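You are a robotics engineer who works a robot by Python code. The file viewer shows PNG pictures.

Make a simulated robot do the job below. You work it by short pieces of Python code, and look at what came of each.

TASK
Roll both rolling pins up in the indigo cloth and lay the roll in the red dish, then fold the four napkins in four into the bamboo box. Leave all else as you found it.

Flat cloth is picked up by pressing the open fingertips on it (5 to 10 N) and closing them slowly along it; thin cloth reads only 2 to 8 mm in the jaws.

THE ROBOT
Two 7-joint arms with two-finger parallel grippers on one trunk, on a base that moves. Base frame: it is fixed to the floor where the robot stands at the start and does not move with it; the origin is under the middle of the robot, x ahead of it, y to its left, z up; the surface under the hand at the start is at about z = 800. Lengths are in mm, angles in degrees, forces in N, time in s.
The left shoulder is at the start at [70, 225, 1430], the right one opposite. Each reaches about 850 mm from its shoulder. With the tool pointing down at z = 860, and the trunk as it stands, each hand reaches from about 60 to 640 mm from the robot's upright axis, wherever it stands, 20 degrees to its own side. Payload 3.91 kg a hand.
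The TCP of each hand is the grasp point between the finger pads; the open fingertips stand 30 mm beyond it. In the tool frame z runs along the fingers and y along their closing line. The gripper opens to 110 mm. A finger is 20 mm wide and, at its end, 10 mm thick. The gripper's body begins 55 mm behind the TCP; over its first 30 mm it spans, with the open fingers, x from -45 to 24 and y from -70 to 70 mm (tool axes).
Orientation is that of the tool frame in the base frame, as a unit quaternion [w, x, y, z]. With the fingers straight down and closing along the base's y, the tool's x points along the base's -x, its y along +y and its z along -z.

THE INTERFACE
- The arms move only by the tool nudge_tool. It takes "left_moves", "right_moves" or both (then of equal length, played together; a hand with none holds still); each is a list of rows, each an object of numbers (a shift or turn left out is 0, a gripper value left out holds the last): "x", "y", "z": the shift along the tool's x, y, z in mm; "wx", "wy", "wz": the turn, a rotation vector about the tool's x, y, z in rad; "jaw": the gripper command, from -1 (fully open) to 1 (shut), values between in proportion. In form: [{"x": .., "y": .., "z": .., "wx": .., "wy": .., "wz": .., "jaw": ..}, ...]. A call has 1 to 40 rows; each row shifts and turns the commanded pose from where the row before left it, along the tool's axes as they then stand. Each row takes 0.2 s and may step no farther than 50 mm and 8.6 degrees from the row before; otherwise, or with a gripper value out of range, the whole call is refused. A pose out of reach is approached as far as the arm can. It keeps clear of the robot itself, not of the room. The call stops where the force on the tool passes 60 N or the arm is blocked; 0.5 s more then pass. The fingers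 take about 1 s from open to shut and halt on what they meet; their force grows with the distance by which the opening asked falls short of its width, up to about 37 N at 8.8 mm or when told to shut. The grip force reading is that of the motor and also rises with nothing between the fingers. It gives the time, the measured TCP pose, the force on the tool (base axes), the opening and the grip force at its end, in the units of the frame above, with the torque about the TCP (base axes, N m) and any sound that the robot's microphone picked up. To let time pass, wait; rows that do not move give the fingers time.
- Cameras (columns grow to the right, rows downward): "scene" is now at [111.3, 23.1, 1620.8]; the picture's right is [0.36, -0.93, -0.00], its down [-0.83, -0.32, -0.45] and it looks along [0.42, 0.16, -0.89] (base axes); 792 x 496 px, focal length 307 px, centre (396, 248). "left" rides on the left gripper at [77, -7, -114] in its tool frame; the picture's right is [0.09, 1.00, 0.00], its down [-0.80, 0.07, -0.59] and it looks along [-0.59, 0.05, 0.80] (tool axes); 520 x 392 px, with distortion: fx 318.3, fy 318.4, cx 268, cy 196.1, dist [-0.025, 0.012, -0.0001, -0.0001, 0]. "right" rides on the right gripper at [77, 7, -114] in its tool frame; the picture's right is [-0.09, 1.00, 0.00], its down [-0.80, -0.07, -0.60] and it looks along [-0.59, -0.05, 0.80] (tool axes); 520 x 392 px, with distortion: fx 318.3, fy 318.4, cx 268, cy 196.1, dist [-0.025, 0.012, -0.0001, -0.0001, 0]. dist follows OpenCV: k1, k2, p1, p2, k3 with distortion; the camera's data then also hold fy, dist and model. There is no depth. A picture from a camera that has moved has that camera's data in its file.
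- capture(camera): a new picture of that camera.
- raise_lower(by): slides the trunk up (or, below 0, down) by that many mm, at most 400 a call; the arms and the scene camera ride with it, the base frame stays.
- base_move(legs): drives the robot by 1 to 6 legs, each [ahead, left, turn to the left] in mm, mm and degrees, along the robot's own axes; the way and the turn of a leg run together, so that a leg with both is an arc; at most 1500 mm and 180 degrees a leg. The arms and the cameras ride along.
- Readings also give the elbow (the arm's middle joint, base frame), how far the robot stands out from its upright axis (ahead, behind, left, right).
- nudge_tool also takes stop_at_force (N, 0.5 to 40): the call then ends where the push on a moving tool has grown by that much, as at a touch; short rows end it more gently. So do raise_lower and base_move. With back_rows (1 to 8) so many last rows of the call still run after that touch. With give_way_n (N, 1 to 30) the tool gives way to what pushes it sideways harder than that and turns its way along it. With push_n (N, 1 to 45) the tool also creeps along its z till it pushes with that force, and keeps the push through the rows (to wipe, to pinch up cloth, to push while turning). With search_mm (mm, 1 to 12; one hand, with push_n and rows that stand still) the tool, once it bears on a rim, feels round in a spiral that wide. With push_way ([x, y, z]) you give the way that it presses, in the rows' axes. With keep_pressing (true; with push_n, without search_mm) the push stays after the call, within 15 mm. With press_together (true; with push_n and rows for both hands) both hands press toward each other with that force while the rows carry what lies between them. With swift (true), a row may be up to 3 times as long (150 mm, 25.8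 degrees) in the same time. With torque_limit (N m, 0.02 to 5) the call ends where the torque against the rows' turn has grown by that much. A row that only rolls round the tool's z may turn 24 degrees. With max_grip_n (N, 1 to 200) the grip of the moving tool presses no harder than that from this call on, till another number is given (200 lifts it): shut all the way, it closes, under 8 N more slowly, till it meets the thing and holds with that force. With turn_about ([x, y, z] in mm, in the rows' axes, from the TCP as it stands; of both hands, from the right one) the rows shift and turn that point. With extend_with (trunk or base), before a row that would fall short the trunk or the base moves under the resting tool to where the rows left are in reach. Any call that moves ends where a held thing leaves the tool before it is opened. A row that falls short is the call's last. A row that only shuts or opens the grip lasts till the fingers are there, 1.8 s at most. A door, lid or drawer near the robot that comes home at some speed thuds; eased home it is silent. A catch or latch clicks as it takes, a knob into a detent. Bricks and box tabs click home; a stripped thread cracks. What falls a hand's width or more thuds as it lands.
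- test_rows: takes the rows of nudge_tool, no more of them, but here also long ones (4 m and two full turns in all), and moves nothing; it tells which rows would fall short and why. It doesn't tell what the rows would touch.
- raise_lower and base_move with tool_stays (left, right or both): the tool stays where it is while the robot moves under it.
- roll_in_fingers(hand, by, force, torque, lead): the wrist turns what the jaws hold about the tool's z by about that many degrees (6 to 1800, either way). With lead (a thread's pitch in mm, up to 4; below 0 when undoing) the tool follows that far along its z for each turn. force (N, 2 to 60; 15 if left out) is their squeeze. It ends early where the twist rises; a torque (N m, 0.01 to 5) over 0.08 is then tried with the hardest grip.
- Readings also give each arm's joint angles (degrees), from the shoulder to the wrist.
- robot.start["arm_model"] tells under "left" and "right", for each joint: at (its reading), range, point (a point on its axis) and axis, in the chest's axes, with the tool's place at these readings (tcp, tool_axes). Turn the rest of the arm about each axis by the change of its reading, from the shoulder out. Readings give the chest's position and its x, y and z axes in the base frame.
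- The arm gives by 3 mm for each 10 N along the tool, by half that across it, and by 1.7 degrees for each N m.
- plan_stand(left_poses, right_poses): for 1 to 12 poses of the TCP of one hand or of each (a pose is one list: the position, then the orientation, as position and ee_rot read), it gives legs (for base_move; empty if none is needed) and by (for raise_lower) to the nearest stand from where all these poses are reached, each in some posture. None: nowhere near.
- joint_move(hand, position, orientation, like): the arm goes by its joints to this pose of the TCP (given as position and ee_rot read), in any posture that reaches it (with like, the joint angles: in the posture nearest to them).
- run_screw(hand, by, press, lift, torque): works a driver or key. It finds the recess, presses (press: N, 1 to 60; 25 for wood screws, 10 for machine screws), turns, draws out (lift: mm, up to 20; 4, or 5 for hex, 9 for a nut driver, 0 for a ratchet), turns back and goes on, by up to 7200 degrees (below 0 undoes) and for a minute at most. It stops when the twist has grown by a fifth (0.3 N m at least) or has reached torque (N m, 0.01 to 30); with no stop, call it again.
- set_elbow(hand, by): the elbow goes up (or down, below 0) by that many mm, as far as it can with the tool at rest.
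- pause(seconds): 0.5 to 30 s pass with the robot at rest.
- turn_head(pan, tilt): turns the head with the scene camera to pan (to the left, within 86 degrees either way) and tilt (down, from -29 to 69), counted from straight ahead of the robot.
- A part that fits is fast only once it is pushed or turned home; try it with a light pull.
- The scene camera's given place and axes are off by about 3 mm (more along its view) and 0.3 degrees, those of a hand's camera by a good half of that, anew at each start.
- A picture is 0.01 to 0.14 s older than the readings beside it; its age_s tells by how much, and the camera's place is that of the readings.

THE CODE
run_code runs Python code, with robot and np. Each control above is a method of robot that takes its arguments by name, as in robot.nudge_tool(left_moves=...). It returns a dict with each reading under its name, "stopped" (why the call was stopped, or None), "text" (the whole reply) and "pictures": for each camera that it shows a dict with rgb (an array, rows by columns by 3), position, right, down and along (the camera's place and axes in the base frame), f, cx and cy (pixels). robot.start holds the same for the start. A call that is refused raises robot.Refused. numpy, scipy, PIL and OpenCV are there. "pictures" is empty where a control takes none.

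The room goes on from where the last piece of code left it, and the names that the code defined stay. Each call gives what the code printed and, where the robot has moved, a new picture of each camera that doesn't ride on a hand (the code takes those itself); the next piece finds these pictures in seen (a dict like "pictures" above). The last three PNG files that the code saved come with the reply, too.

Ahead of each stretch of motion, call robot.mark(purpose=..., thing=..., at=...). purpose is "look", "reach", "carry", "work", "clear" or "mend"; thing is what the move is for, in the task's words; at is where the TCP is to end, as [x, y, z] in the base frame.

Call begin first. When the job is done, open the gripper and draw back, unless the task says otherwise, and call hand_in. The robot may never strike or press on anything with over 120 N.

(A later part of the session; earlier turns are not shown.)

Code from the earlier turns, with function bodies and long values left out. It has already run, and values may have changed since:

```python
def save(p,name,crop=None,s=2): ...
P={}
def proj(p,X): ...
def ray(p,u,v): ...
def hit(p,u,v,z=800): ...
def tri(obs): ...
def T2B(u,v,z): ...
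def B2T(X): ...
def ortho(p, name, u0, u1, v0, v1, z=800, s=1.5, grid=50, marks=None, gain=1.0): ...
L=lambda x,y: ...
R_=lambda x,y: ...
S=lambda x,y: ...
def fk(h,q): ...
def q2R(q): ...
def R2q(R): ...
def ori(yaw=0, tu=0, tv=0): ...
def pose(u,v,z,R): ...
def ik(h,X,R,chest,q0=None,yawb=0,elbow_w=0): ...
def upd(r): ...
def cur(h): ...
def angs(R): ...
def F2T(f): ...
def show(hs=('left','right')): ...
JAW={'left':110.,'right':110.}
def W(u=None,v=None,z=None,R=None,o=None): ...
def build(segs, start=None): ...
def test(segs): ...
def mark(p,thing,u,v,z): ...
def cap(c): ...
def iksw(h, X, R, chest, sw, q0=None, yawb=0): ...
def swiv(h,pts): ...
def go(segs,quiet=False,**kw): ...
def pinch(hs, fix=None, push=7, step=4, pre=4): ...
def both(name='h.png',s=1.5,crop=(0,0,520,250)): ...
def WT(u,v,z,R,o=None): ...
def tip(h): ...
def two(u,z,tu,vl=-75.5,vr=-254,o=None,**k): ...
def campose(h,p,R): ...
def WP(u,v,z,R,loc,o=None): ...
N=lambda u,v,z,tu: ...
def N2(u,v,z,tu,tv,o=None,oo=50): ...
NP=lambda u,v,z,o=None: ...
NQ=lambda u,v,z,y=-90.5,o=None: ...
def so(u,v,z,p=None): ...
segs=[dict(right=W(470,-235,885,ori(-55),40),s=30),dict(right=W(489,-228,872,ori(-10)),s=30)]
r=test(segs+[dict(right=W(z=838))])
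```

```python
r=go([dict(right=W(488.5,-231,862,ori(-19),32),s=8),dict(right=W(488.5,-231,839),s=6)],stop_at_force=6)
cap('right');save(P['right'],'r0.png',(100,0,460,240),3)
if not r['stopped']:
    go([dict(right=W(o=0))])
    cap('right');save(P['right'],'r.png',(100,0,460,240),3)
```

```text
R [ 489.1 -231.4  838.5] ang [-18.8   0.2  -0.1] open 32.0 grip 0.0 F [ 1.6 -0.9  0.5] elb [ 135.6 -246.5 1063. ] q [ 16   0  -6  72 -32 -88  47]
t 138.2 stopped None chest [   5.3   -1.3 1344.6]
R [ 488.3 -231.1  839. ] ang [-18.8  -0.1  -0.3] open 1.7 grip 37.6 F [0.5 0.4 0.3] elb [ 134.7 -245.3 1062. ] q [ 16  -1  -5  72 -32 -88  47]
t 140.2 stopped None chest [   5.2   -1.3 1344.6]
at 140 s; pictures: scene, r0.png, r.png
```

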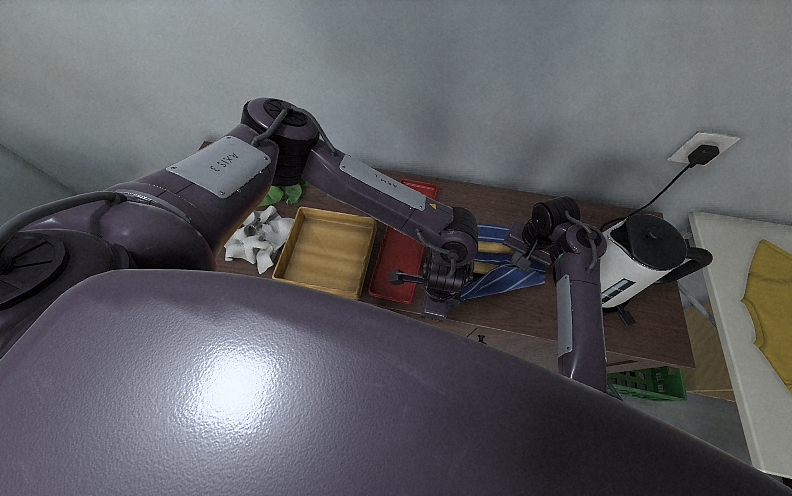

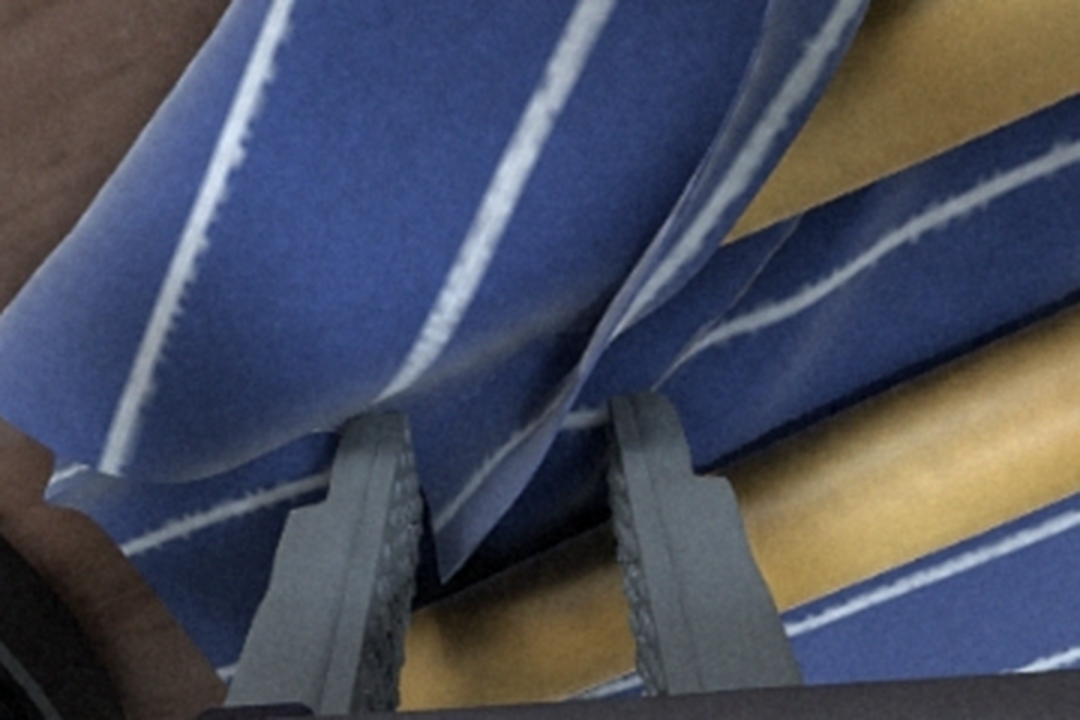

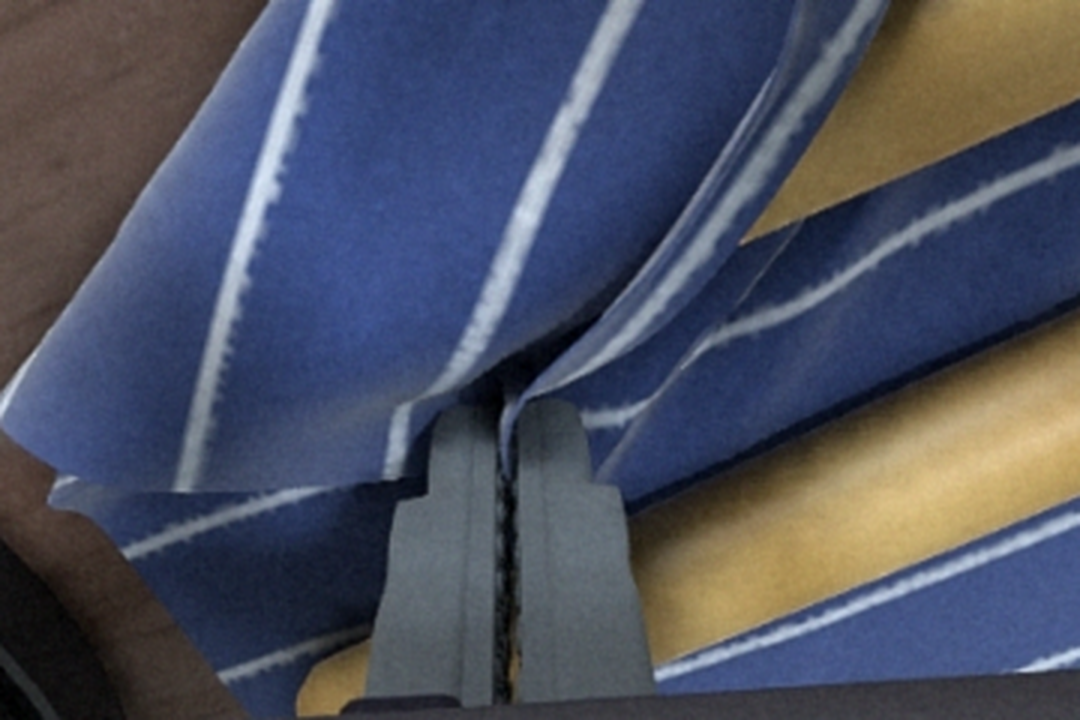

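```python
segs=[dict(right=WT(484,-236,835,ori(-24,0,5)),s=10),dict(right=WT(465,-250,868,ori(-42,0,12)),s=10),dict(right=WT(420,-270,885,ori(-65,0,14)),s=10),dict(right=WT(360,-285,862,ori(-85,0,10)),s=10),dict(right=WT(322,-290,826,ori(-90,0,8)),s=8)]
r=test(segs)
if 'short' not in r['text']:
    go(segs)
    both(crop=(100,0,520,240),s=1.8)
    ortho(cap('scene'),'s0.png',290,620,-350,50,z=805,s=3,gain=1.4,grid=25)
```

```text
27 rows: every row is in reach
R [ 322.6 -285.3  855.4] ang [-90.    0.1   8. ] open 1.7 grip 36.6 F [-0.2 -0.7 -0.5] elb [ -40.  -278.2 1056. ] q [-16  11  -9 110  -3 -92  96]
t 146.0 stopped None chest [   3.8   -1.4 1344.6]
at 146 s; pictures: scene, h.png, s0.png
```

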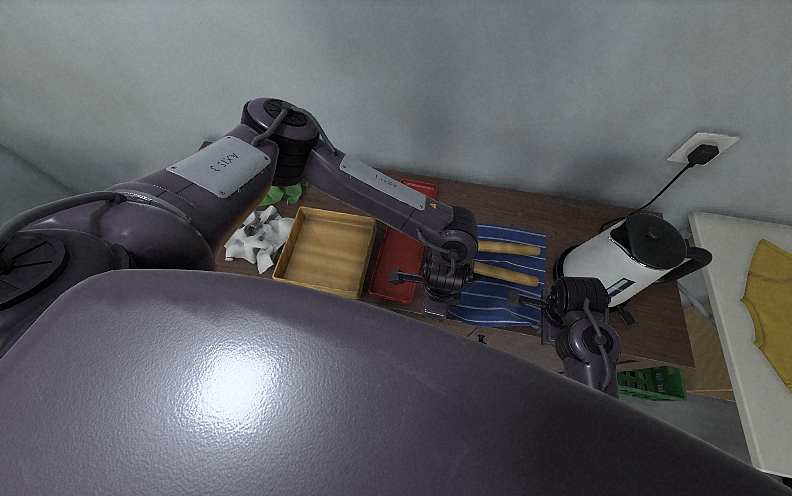

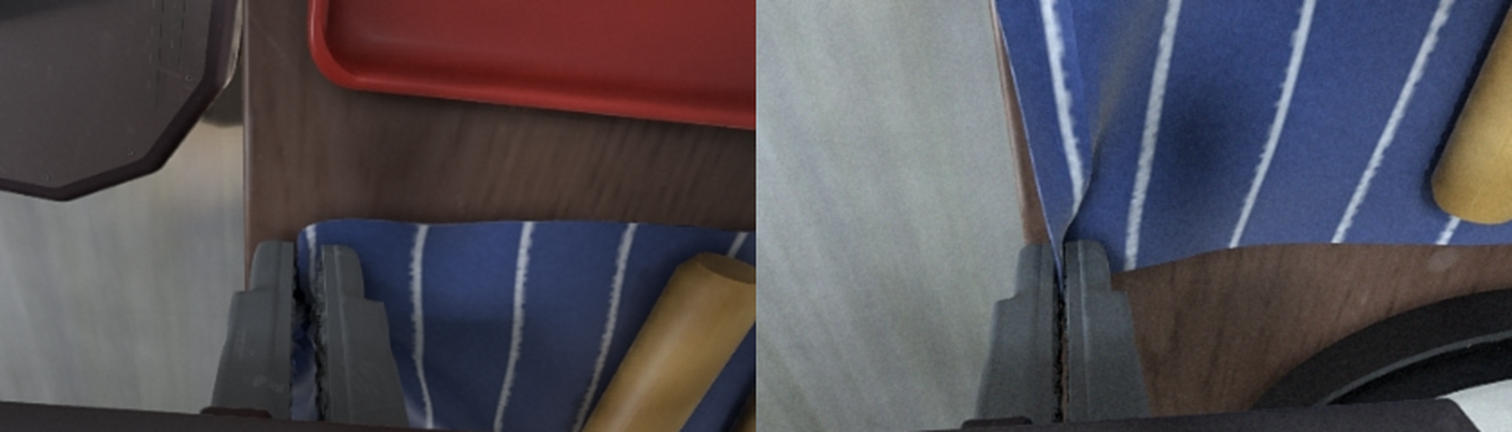

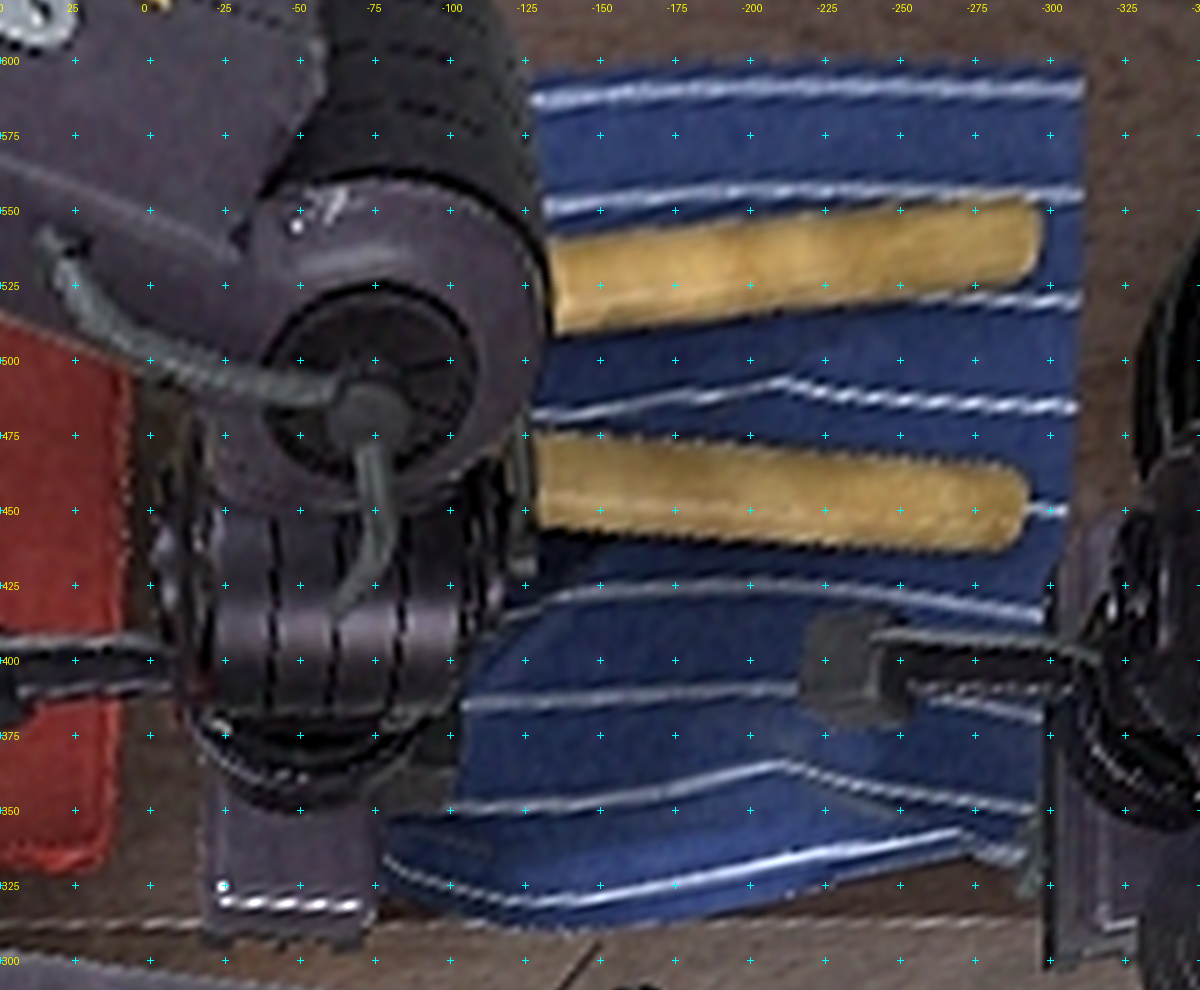

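```python
mark('mend','rolling pins on the indigo cloth',410,-285,975)
def two2(l,r_,tu=0,tvl=0,tvr=8,o=None,yl=-91,yr=-90,**k): return dict(left=WT(*l,ori(yl,tu,tvl),o),right=WT(*r_,ori(yr,tu,tvr),o),**k)
segs=[two2((345,-42,860),(332,-290,870),-5,s=12),two2((385,-42,902),(378,-290,920),-15,s=10),two2((415,-42,920),(413,-290,940),-20,s=7)]
r=test(segs)
if 'short' not in r['text']:
    go(segs)
    both(crop=(100,0,520,240),s=1.8)
    ortho(cap('scene'),'s0.png',380,620,-350,50,z=814,s=3,gain=1.4,grid=25)
```

```text
17 rows: every row is in reach
L [404.4 -42.3 948.5] ang [-91.1 -20.    0.1] open 5.9 grip 5.5 F [-1.1 -0.8 -1.1] elb [ 405.2  206.6 1315. ] q [  86   12 -114  106  -72  -30  103]
R [ 403.  -284.9  968.1] ang [-90.1 -20.1   8.6] open 1.7 grip 37.0 F [ 0.2  0.2 -0.7] elb [ -12.2 -281.8 1051. ] q [-11  11  -8 121  -2 -89  95]
t 150.1 stopped None chest [   4.2   -1.5 1344.6]
at 151 s; pictures: scene, h.png, s0.png
```

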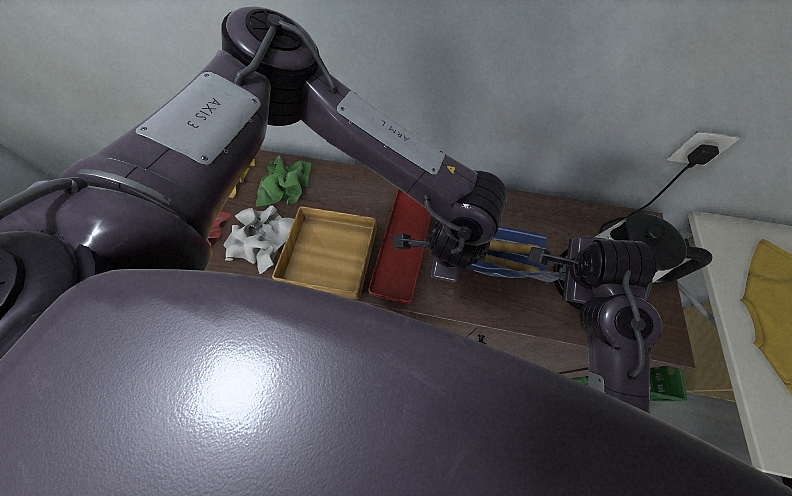

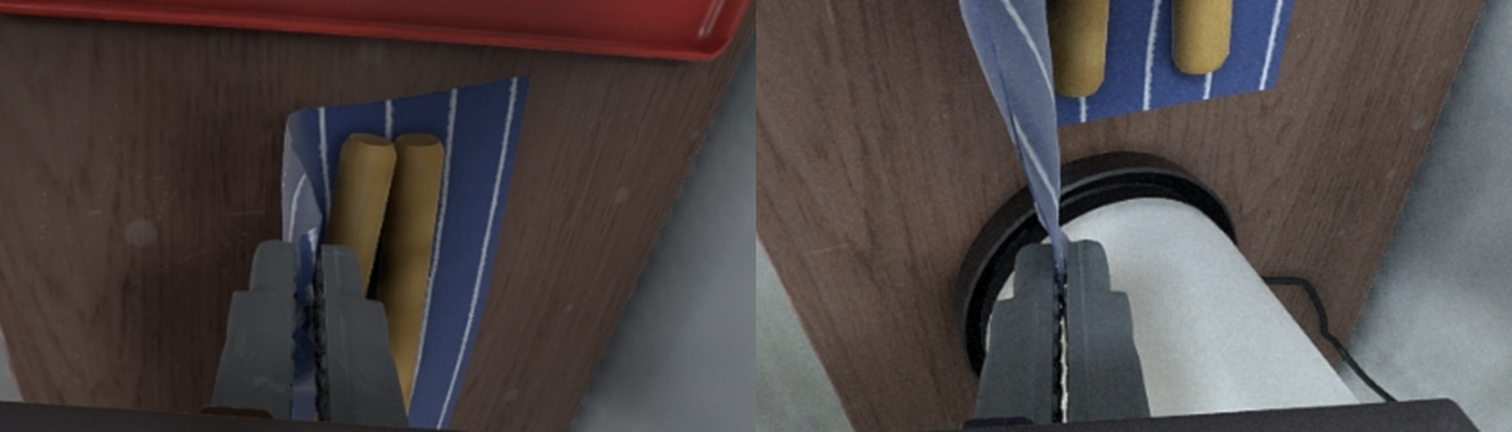

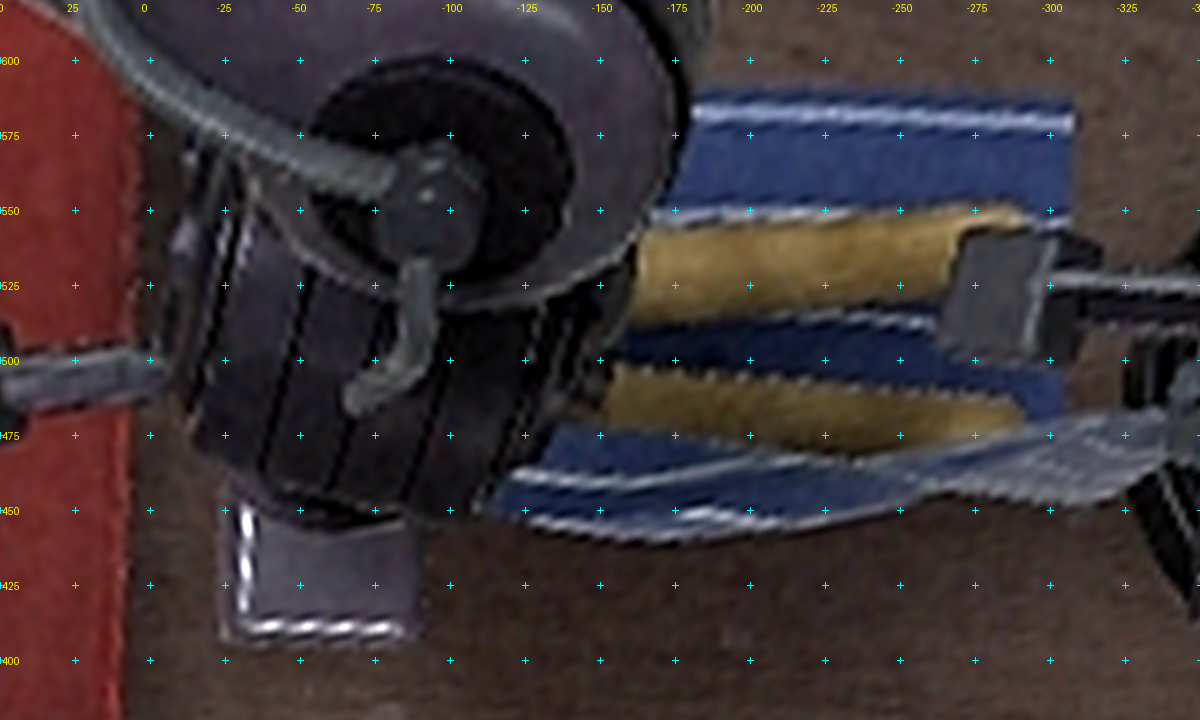

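```python
mark('mend','indigo cloth, laying the near flap flat',318,-290,835)
segs=[two2((385,-42,895),(375,-290,915),-14,s=14),two2((348,-42,845),(332,-291,855),-5,s=14),two2((327,-42,808),(311,-292,812),0,s=9)]
r=test(segs)
if 'short' not in r['text']:
    go(segs)
    both('h0.png',crop=(100,0,520,240),s=1.8)
    go([dict(left=W(o=40),right=W(o=40),n=3)],quiet=True)
    go([dict(left=W(z=880),right=W(z=885),s=20)],quiet=True)
    both(crop=(100,0,520,240),s=1.8)
    ortho(cap('scene'),'s0.png',280,620,-350,50,z=801,s=3,gain=1.4,grid=25)
```

```text
16 rows: every row is in reach
L [326.8 -41.7 837.7] ang [-90.8  -0.5  -0.1] open 5.9 grip 6.6 F [ 1.7 -0.4  0.6] elb [ 387.4  203.5 1241. ] q [  71   11 -118   94  -60  -21   91]
R [ 310.9 -288.1  841.5] ang [-90.4   0.1   7.9] open 1.7 grip 37.3 F [-0.4 -1.  -0.7] elb [ -51.2 -278.4 1060. ] q [-18  12 -10 109   0 -89  94]
t 154.5 stopped None chest [   4.    -1.5 1345. ]
at 157 s; pictures: scene, h0.png, h.png, s0.png
```

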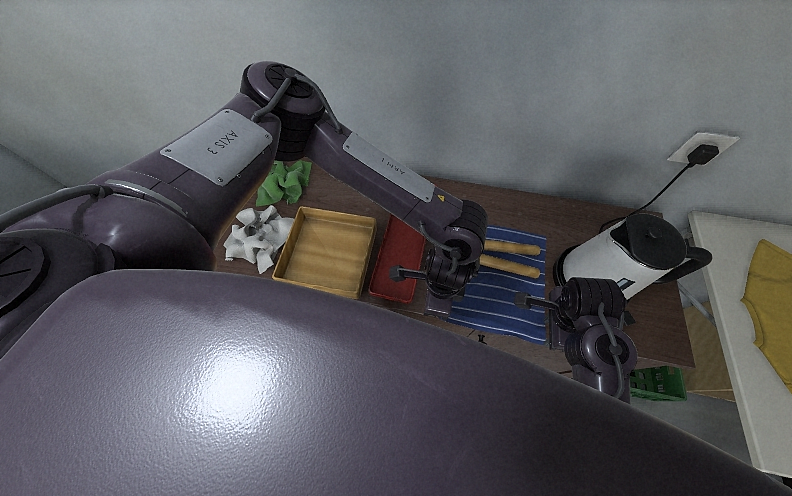

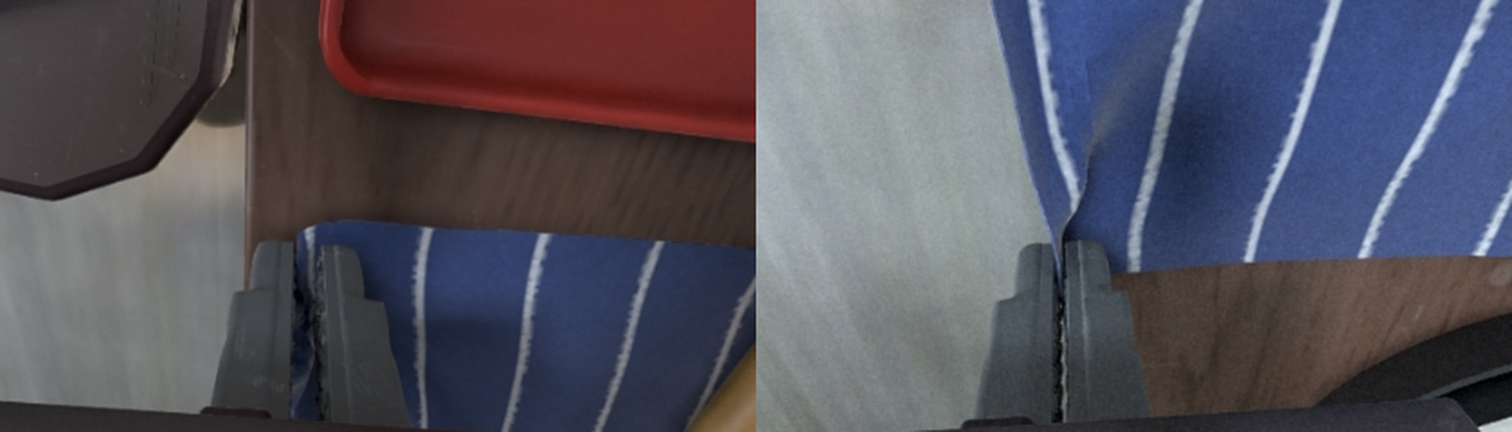

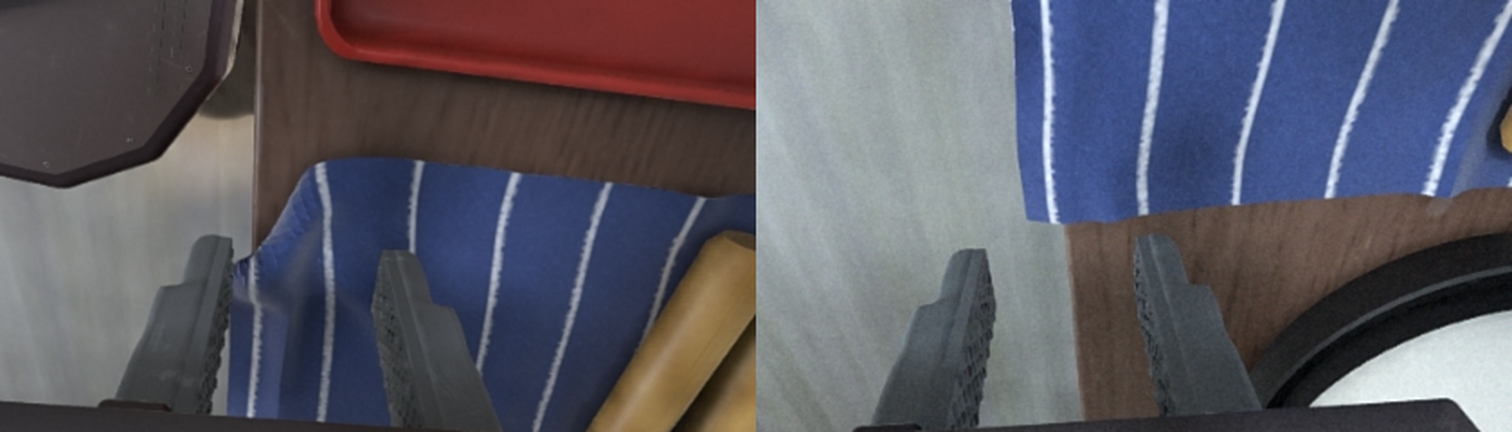

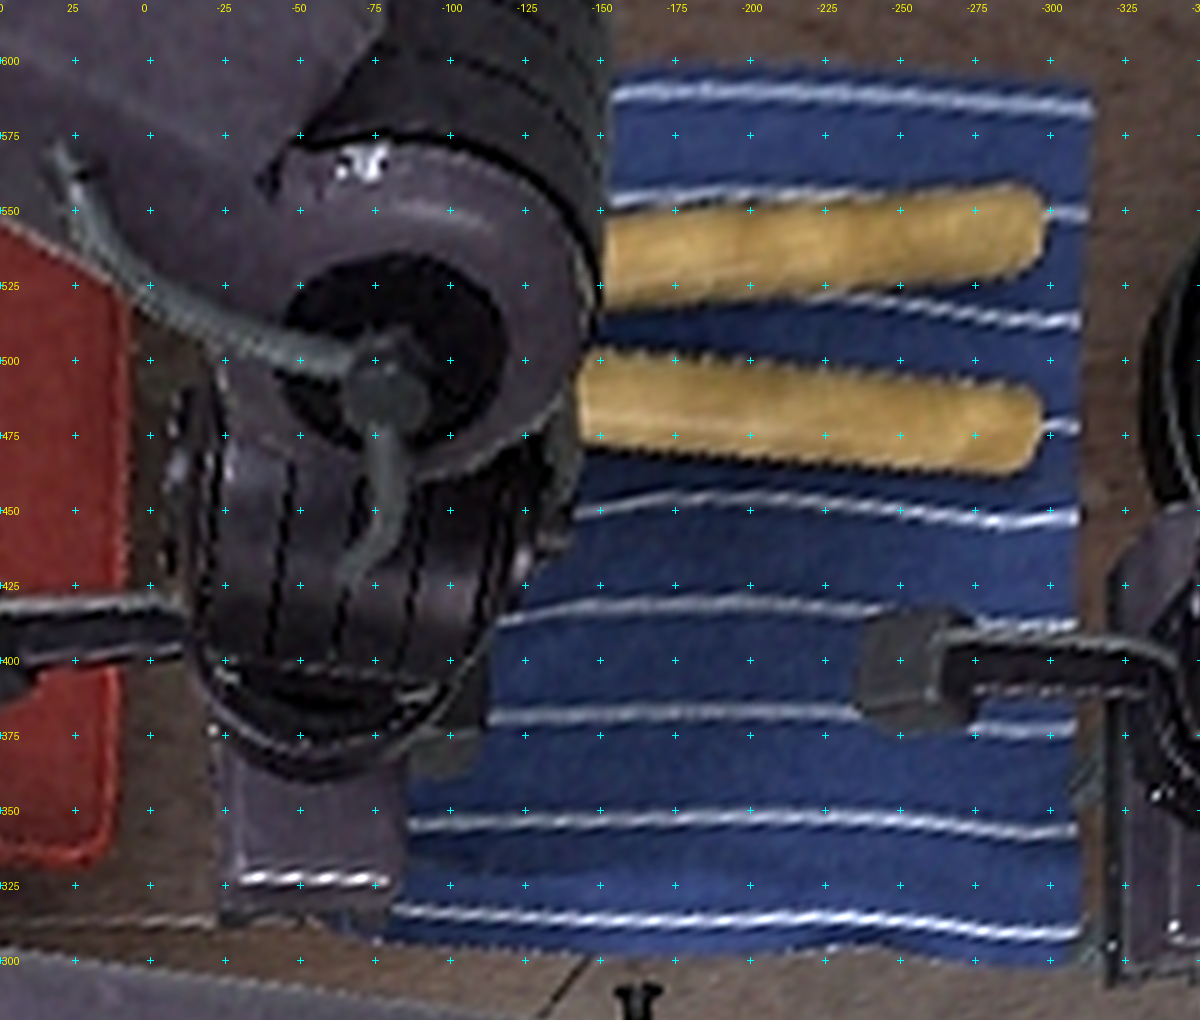

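```python
mark('mend','near rolling pin, squaring it',476,-168,838)
segs=[dict(left=W(430,0,905,ori(-85),30),right=W(380,-235,890,ori(-92,0,3),34),s=40),dict(left=W(560,10,900,ori(-60)),right=W(475.5,-168,875,ori(-94.2)),s=40)]
r=test(segs)
if 'short' not in r['text']:
    go(segs)
    ortho(cap('right'),'r.png',420,600,-320,-100,z=814.5,s=4,grid=20)
    ortho(cap('left'),'l.png',440,640,-160,20,z=801,s=4,grid=20)
    ortho(cap('scene'),'s0.png',280,620,-350,50,z=801,s=3,gain=1.4,grid=25)
```

```text
7 rows: every row is in reach
L [561.5  10.1 898.5] ang [-60.    0.3  -0. ] open 30.0 grip 0.1 F [1.4 1.  0.2] elb [ 400.1  218.6 1283. ] q [  79   14 -110   61  -66    1   88]
R [ 477.9 -168.5  873.6] ang [-94.1   0.1   0.1] open 33.7 grip 0.0 F [ 0.7  0.3 -0.9] elb [ 117.5 -221.2 1055. ] q [ 12  -4 -18  82   1 -95 102]
t 159.6 stopped None chest [   6.    -0.7 1343.2]
at 160 s; pictures: scene, r.png, l.png, s0.png
```

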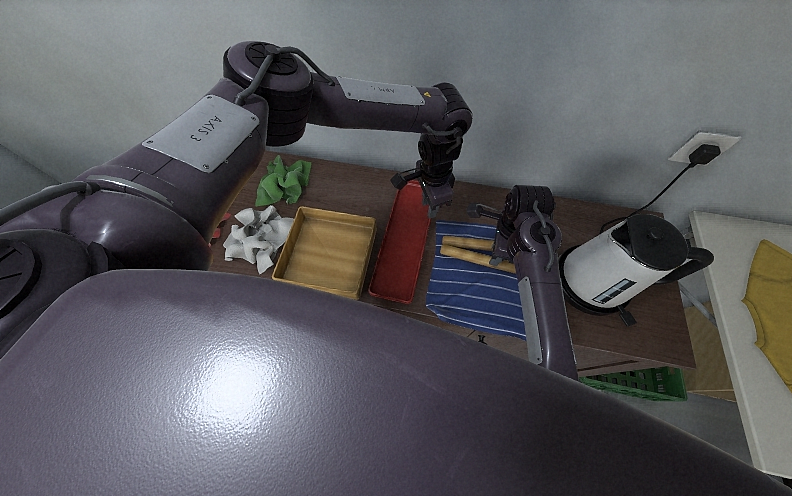

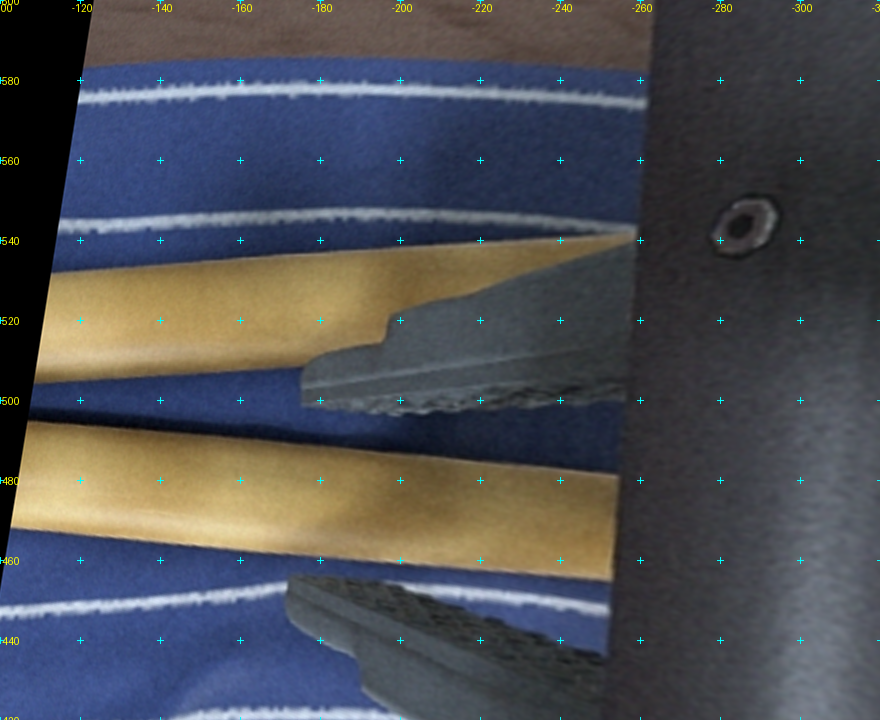

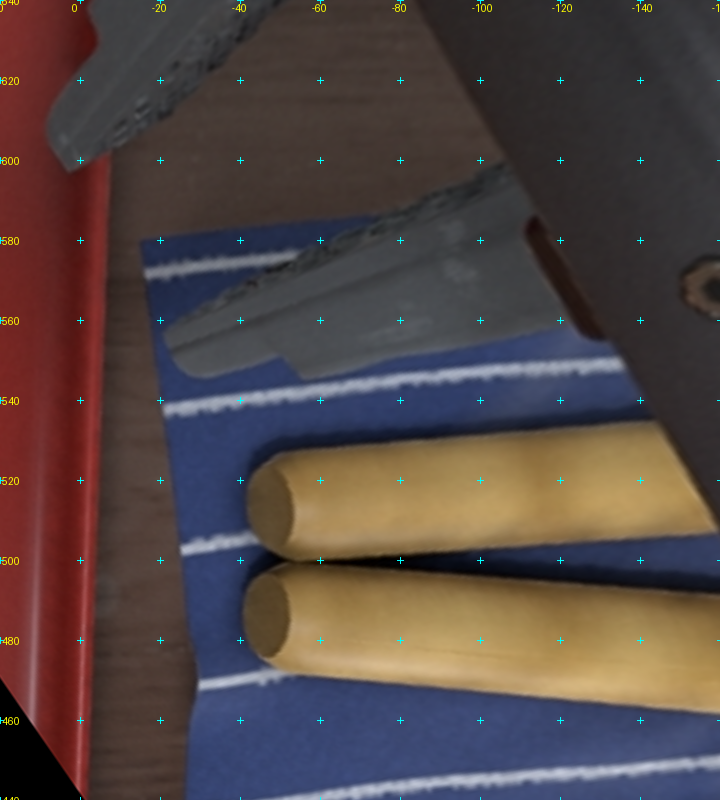

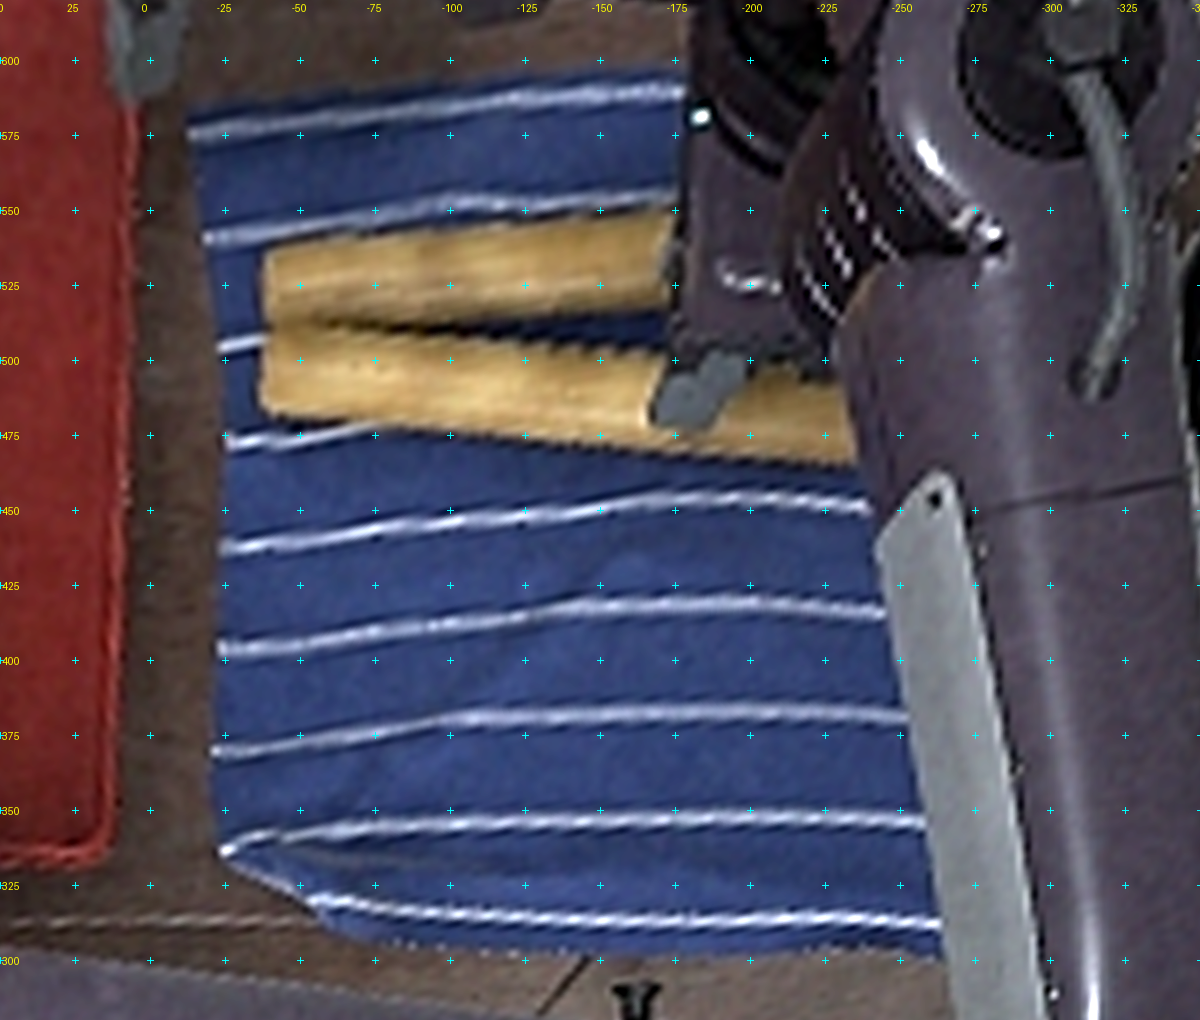

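```python
r=go([dict(right=W(476,-167,860,ori(-95)),s=10),dict(right=W(z=837.5),s=8)],stop_at_force=8)
if not r['stopped']:
    go([dict(right=W(o=0))],max_grip_n=20)
    go([dict(right=W(475,-167,842),s=3),dict(right=W(473.5,-169,842,ori(-88.5)),r=3),dict(right=W(z=837.6),s=2.5)])
    go([dict(right=W(o=34))],quiet=True)
    mark('mend','far rolling pin, squaring it',522,-167,838)
    go([dict(right=W(z=866),s=15),dict(right=W(522.3,-167,868,ori(-86)),s=25)])
    ortho(cap('right'),'r.png',420,600,-320,-100,z=814.5,s=4,grid=20)
```

```text
R [ 474.5 -167.   837.9] ang [-94.9  -0.3  -0.1] open 33.7 grip 0.1 F [ 1.1 -1.3  0.1] elb [ 113.5 -220.5 1054. ] q [ 12  -4 -18  77   2 -89 102]
t 162.0 stopped None chest [   5.9   -0.6 1343.2]
R [ 474.6 -166.9  838.4] ang [-94.9  -0.   -0. ] open 27.1 grip 18.5 F [ 1.8 -1.2 -0.2] elb [ 114.5 -220.7 1054. ] q [ 12  -4 -18  77   2 -89 102]
t 163.2 stopped None chest [   5.9   -0.6 1343.2]
R [ 473.2 -169.2  838.1] ang [-88.7  -0.3  -0.1] open 27.1 grip 18.3 F [-1.3  0.3  1.1] elb [ 112.2 -222.3 1054. ] q [ 11  -4 -17  78  -1 -89  98]
t 164.9 stopped None chest [   5.9   -0.6 1343.2]
R [ 522.2 -166.4  868.5] ang [-86.    0.2  -0.1] open 34.0 grip 0.1 F [ 1.2  0.7 -1.3] elb [ 160.9 -216.2 1072. ] q [ 21  -6 -16  70  -1 -91  95]
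t 167.0 stopped None chest [   6.8   -0.5 1343.2]
at 167 s; pictures: scene, r.png
```

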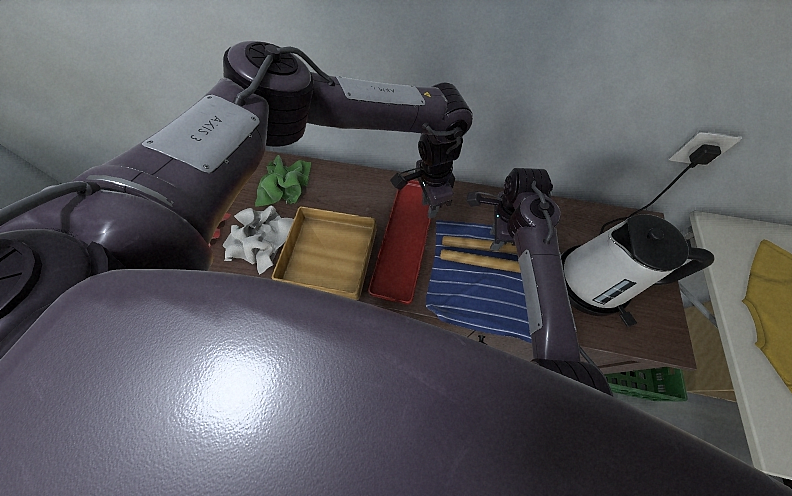

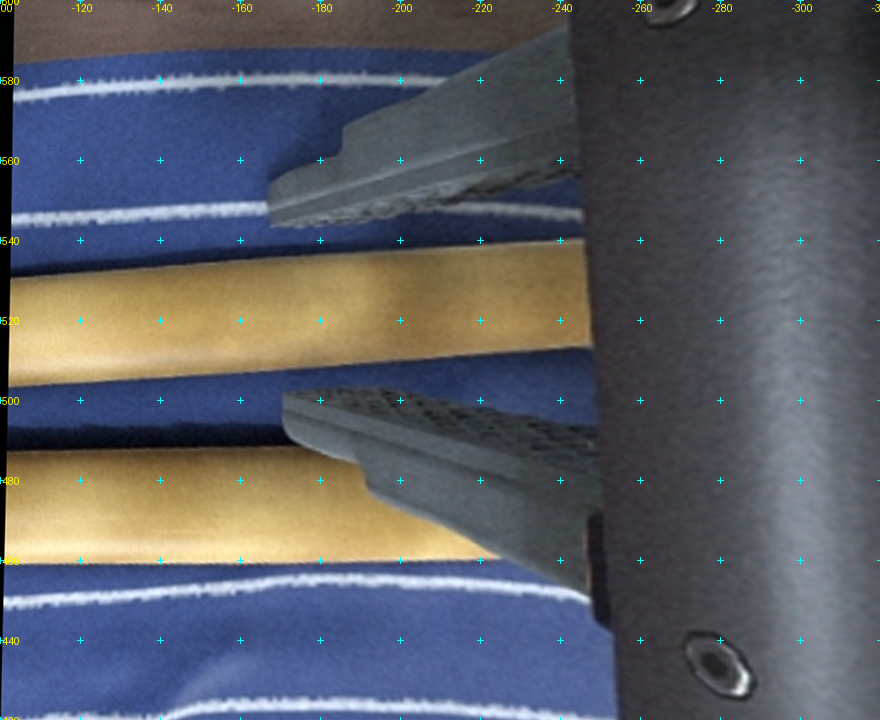

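```python
r=go([dict(right=W(521.8,-167,837.5),s=8)],stop_at_force=8,quiet=True)
if not r['stopped']:
    go([dict(right=W(o=0))])
    go([dict(right=W(520,-167,842),s=3),dict(right=W(515.5,-169,842,ori(-88.9)),s=3),dict(right=W(z=837.6),s=2.5)],quiet=True)
    go([dict(right=W(o=31.5))],max_grip_n=200)
    mark('reach','indigo cloth, far corners',568,-300,831)
    RR=ori(-115,4.6,10);RLf=ori(-65)
    segs=[dict(right=W(z=866),s=15),dict(right=WT(555,-270,840,ori(-108,2,10),32),left=W(560,-20,875,RLf,32),s=30),dict(right=WT(568,-300,818,RR),left=W(560,-28,850,RLf),s=20)]
    r=test(segs+[dict(right=WT(568,-300,803,RR),left=W(z=831)),dict(right=WT(595,-296,806,ori(-115,-3,12)),left=WT(587,-28,806,ori(-65,-3)))])
    if 'short' not in r['text']:
        go(segs)
        ortho(cap('right'),'r.png',500,620,-340,-240,z=801,s=6,grid=10)
        ortho(cap('left'),'l.png',500,620,-90,10,z=801,s=6,grid=10)
```

```text
R [ 522.2 -167.5  836.9] ang [-86.    0.4   0.1] open 27.1 grip 17.5 F [-0.1 -0.5 -0.8] elb [ 164.  -215.7 1074. ] q [ 22  -6 -16  64  -1 -86  94]
t 169.6 stopped None chest [   6.3   -0.5 1343.2]
R [ 515.6 -168.7  837.3] ang [-89.   -0.2  -0.1] open 31.0 grip 0.0 F [ 0.1 -0.4  0. ] elb [ 154.8 -216.2 1070. ] q [ 20  -6 -16  66   1 -86  96]
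t 171.9 stopped None chest [   6.2   -0.6 1343.2]
10 rows: every row is in reach
L [559.5 -28.  850.8] ang [-64.9   0.1   0.2] open 33.0 grip 0.2 F [0.7 0.8 1.1] elb [ 388.3  165.8 1252. ] q [  74    4 -112   47  -62    3   81]
R [ 570.3 -295.4  847.1] ang [-115.2    4.3    9.9] open 31.0 grip 0.2 F [ 0.6 -0.4 -1.3] elb [ 229.3 -255.9 1117. ] q [ 38  -1 -16  43  12 -84 107]
t 174.6 stopped None chest [   6.8   -1.4 1343.2]
at 175 s; pictures: scene, r.png, l.png
```

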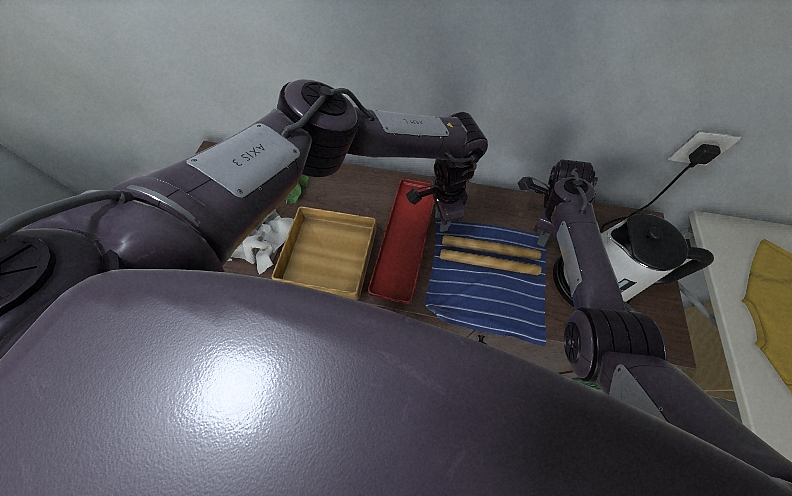

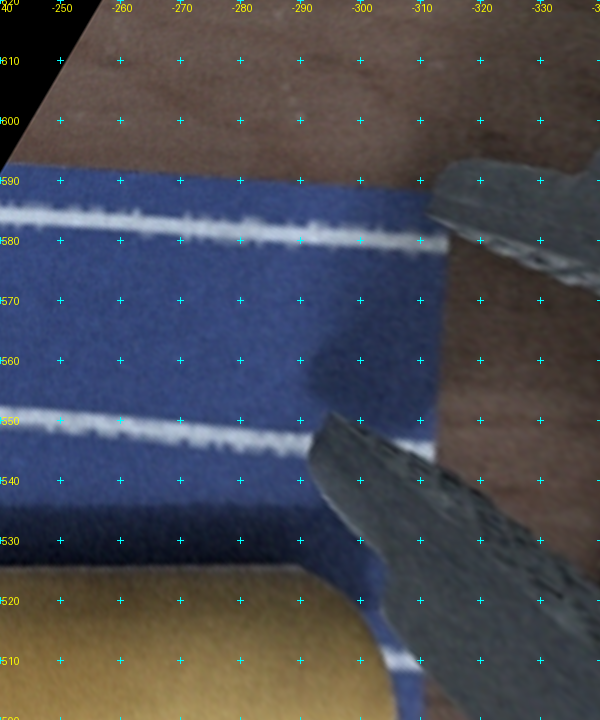

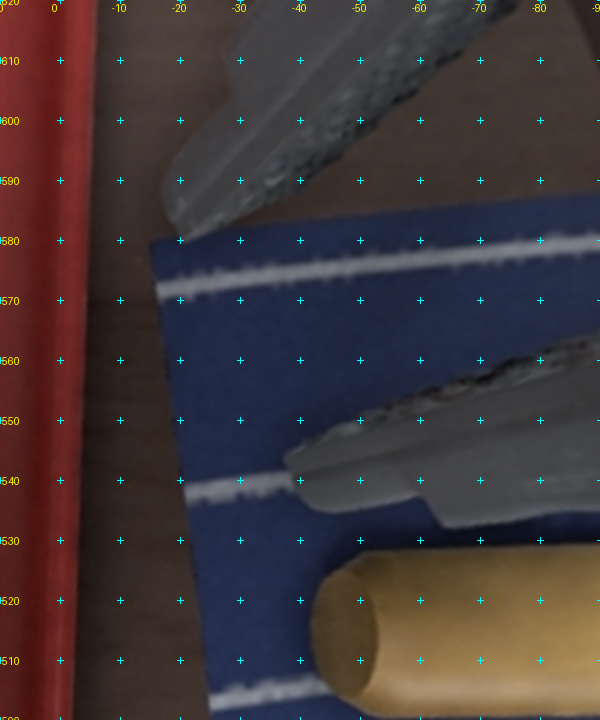

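```python
JAW['left']=33;JAW['right']=31
go([dict(right=WT(566,-306,805,RR),left=W(559.5,-28,833,RLf),s=8)],quiet=True)
pinch(['left','right'],fix={'left':(-.906,-.423,0),'right':(-.906,.423,0)},pre=4,step=3.8)
both(crop=(100,0,420,240),s=2.4)
```

```text
[]
L [546.8 -33.5 830.9] ang [-65.1  -0.3  -0. ] open 1.7 grip 37.0 F [ 1.8 -0.8  6.9] elb [ 382.1  158.7 1239. ] q [  71    2 -113   45  -60    2   81]
R [ 556.1 -296.   832.4] ang [-115.     4.2   10.3] open 1.7 grip 36.6 F [ 3.5 -0.1  6.1] elb [ 216.5 -259.8 1109. ] q [ 35   0 -16  45   8 -83 110]
t 179.5 stopped None chest [   5.    -0.8 1344.4]
at 180 s; pictures: scene, h.png
```

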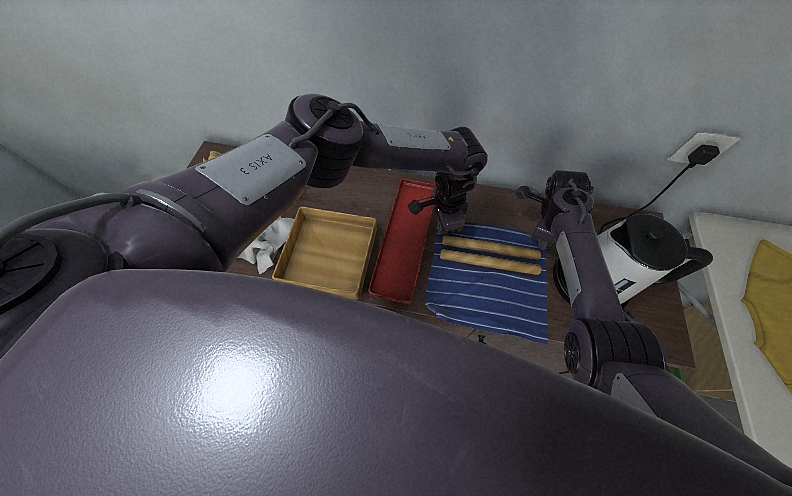

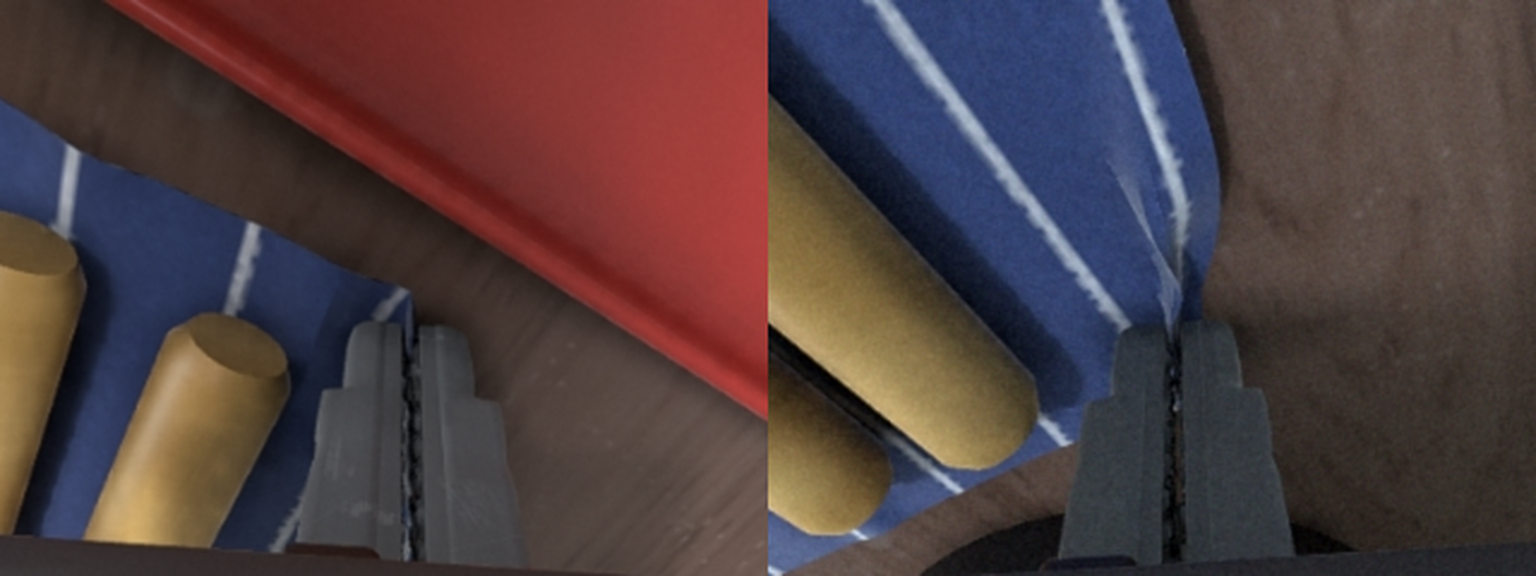

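```python
mark('mend','indigo cloth, sliding it back onto the table',590,-33,832)
tl,tr_=tip('left'),tip('right');print(tl,tr_)
segs=[dict(left=WT(tl[0]+3,tl[1],805,RLf),right=WT(tr_[0]+3,tr_[1],807,RR),s=3),dict(left=WT(tl[0]+44,tl[1],805,RLf),right=WT(tr_[0]+38,tr_[1]+1,807,ori(-115,0,12)),s=4)]
r=test(segs)
if 'short' not in r['text']:
    go(segs)
    both(crop=(100,0,420,240),s=2.4)
    ortho(cap('scene'),'s0.png',300,660,-350,50,z=801,s=3,gain=1.4,grid=25)
```

```text
[546.9 -33.4 800.9] [ 553.9 -301.3  803. ]
13 rows: every row is in reach
L [592.3 -34.9 831.1] ang [-65.2   0.2  -0.1] open 1.7 grip 36.9 F [1.3 0.1 1.8] elb [ 345.8   80.6 1219. ] q [  67  -14 -132   12  -57   27   77]
R [ 590.5 -294.3  832.8] ang [-114.9    0.7   11.9] open 1.7 grip 36.7 F [-1.  -2.3  4.9] elb [ 247.2 -251.8 1136. ] q [ 42  -2 -17  33   8 -76 112]
t 182.6 stopped None chest [   5.2   -1.4 1344.4]
at 183 s; pictures: scene, h.png, s0.png
```

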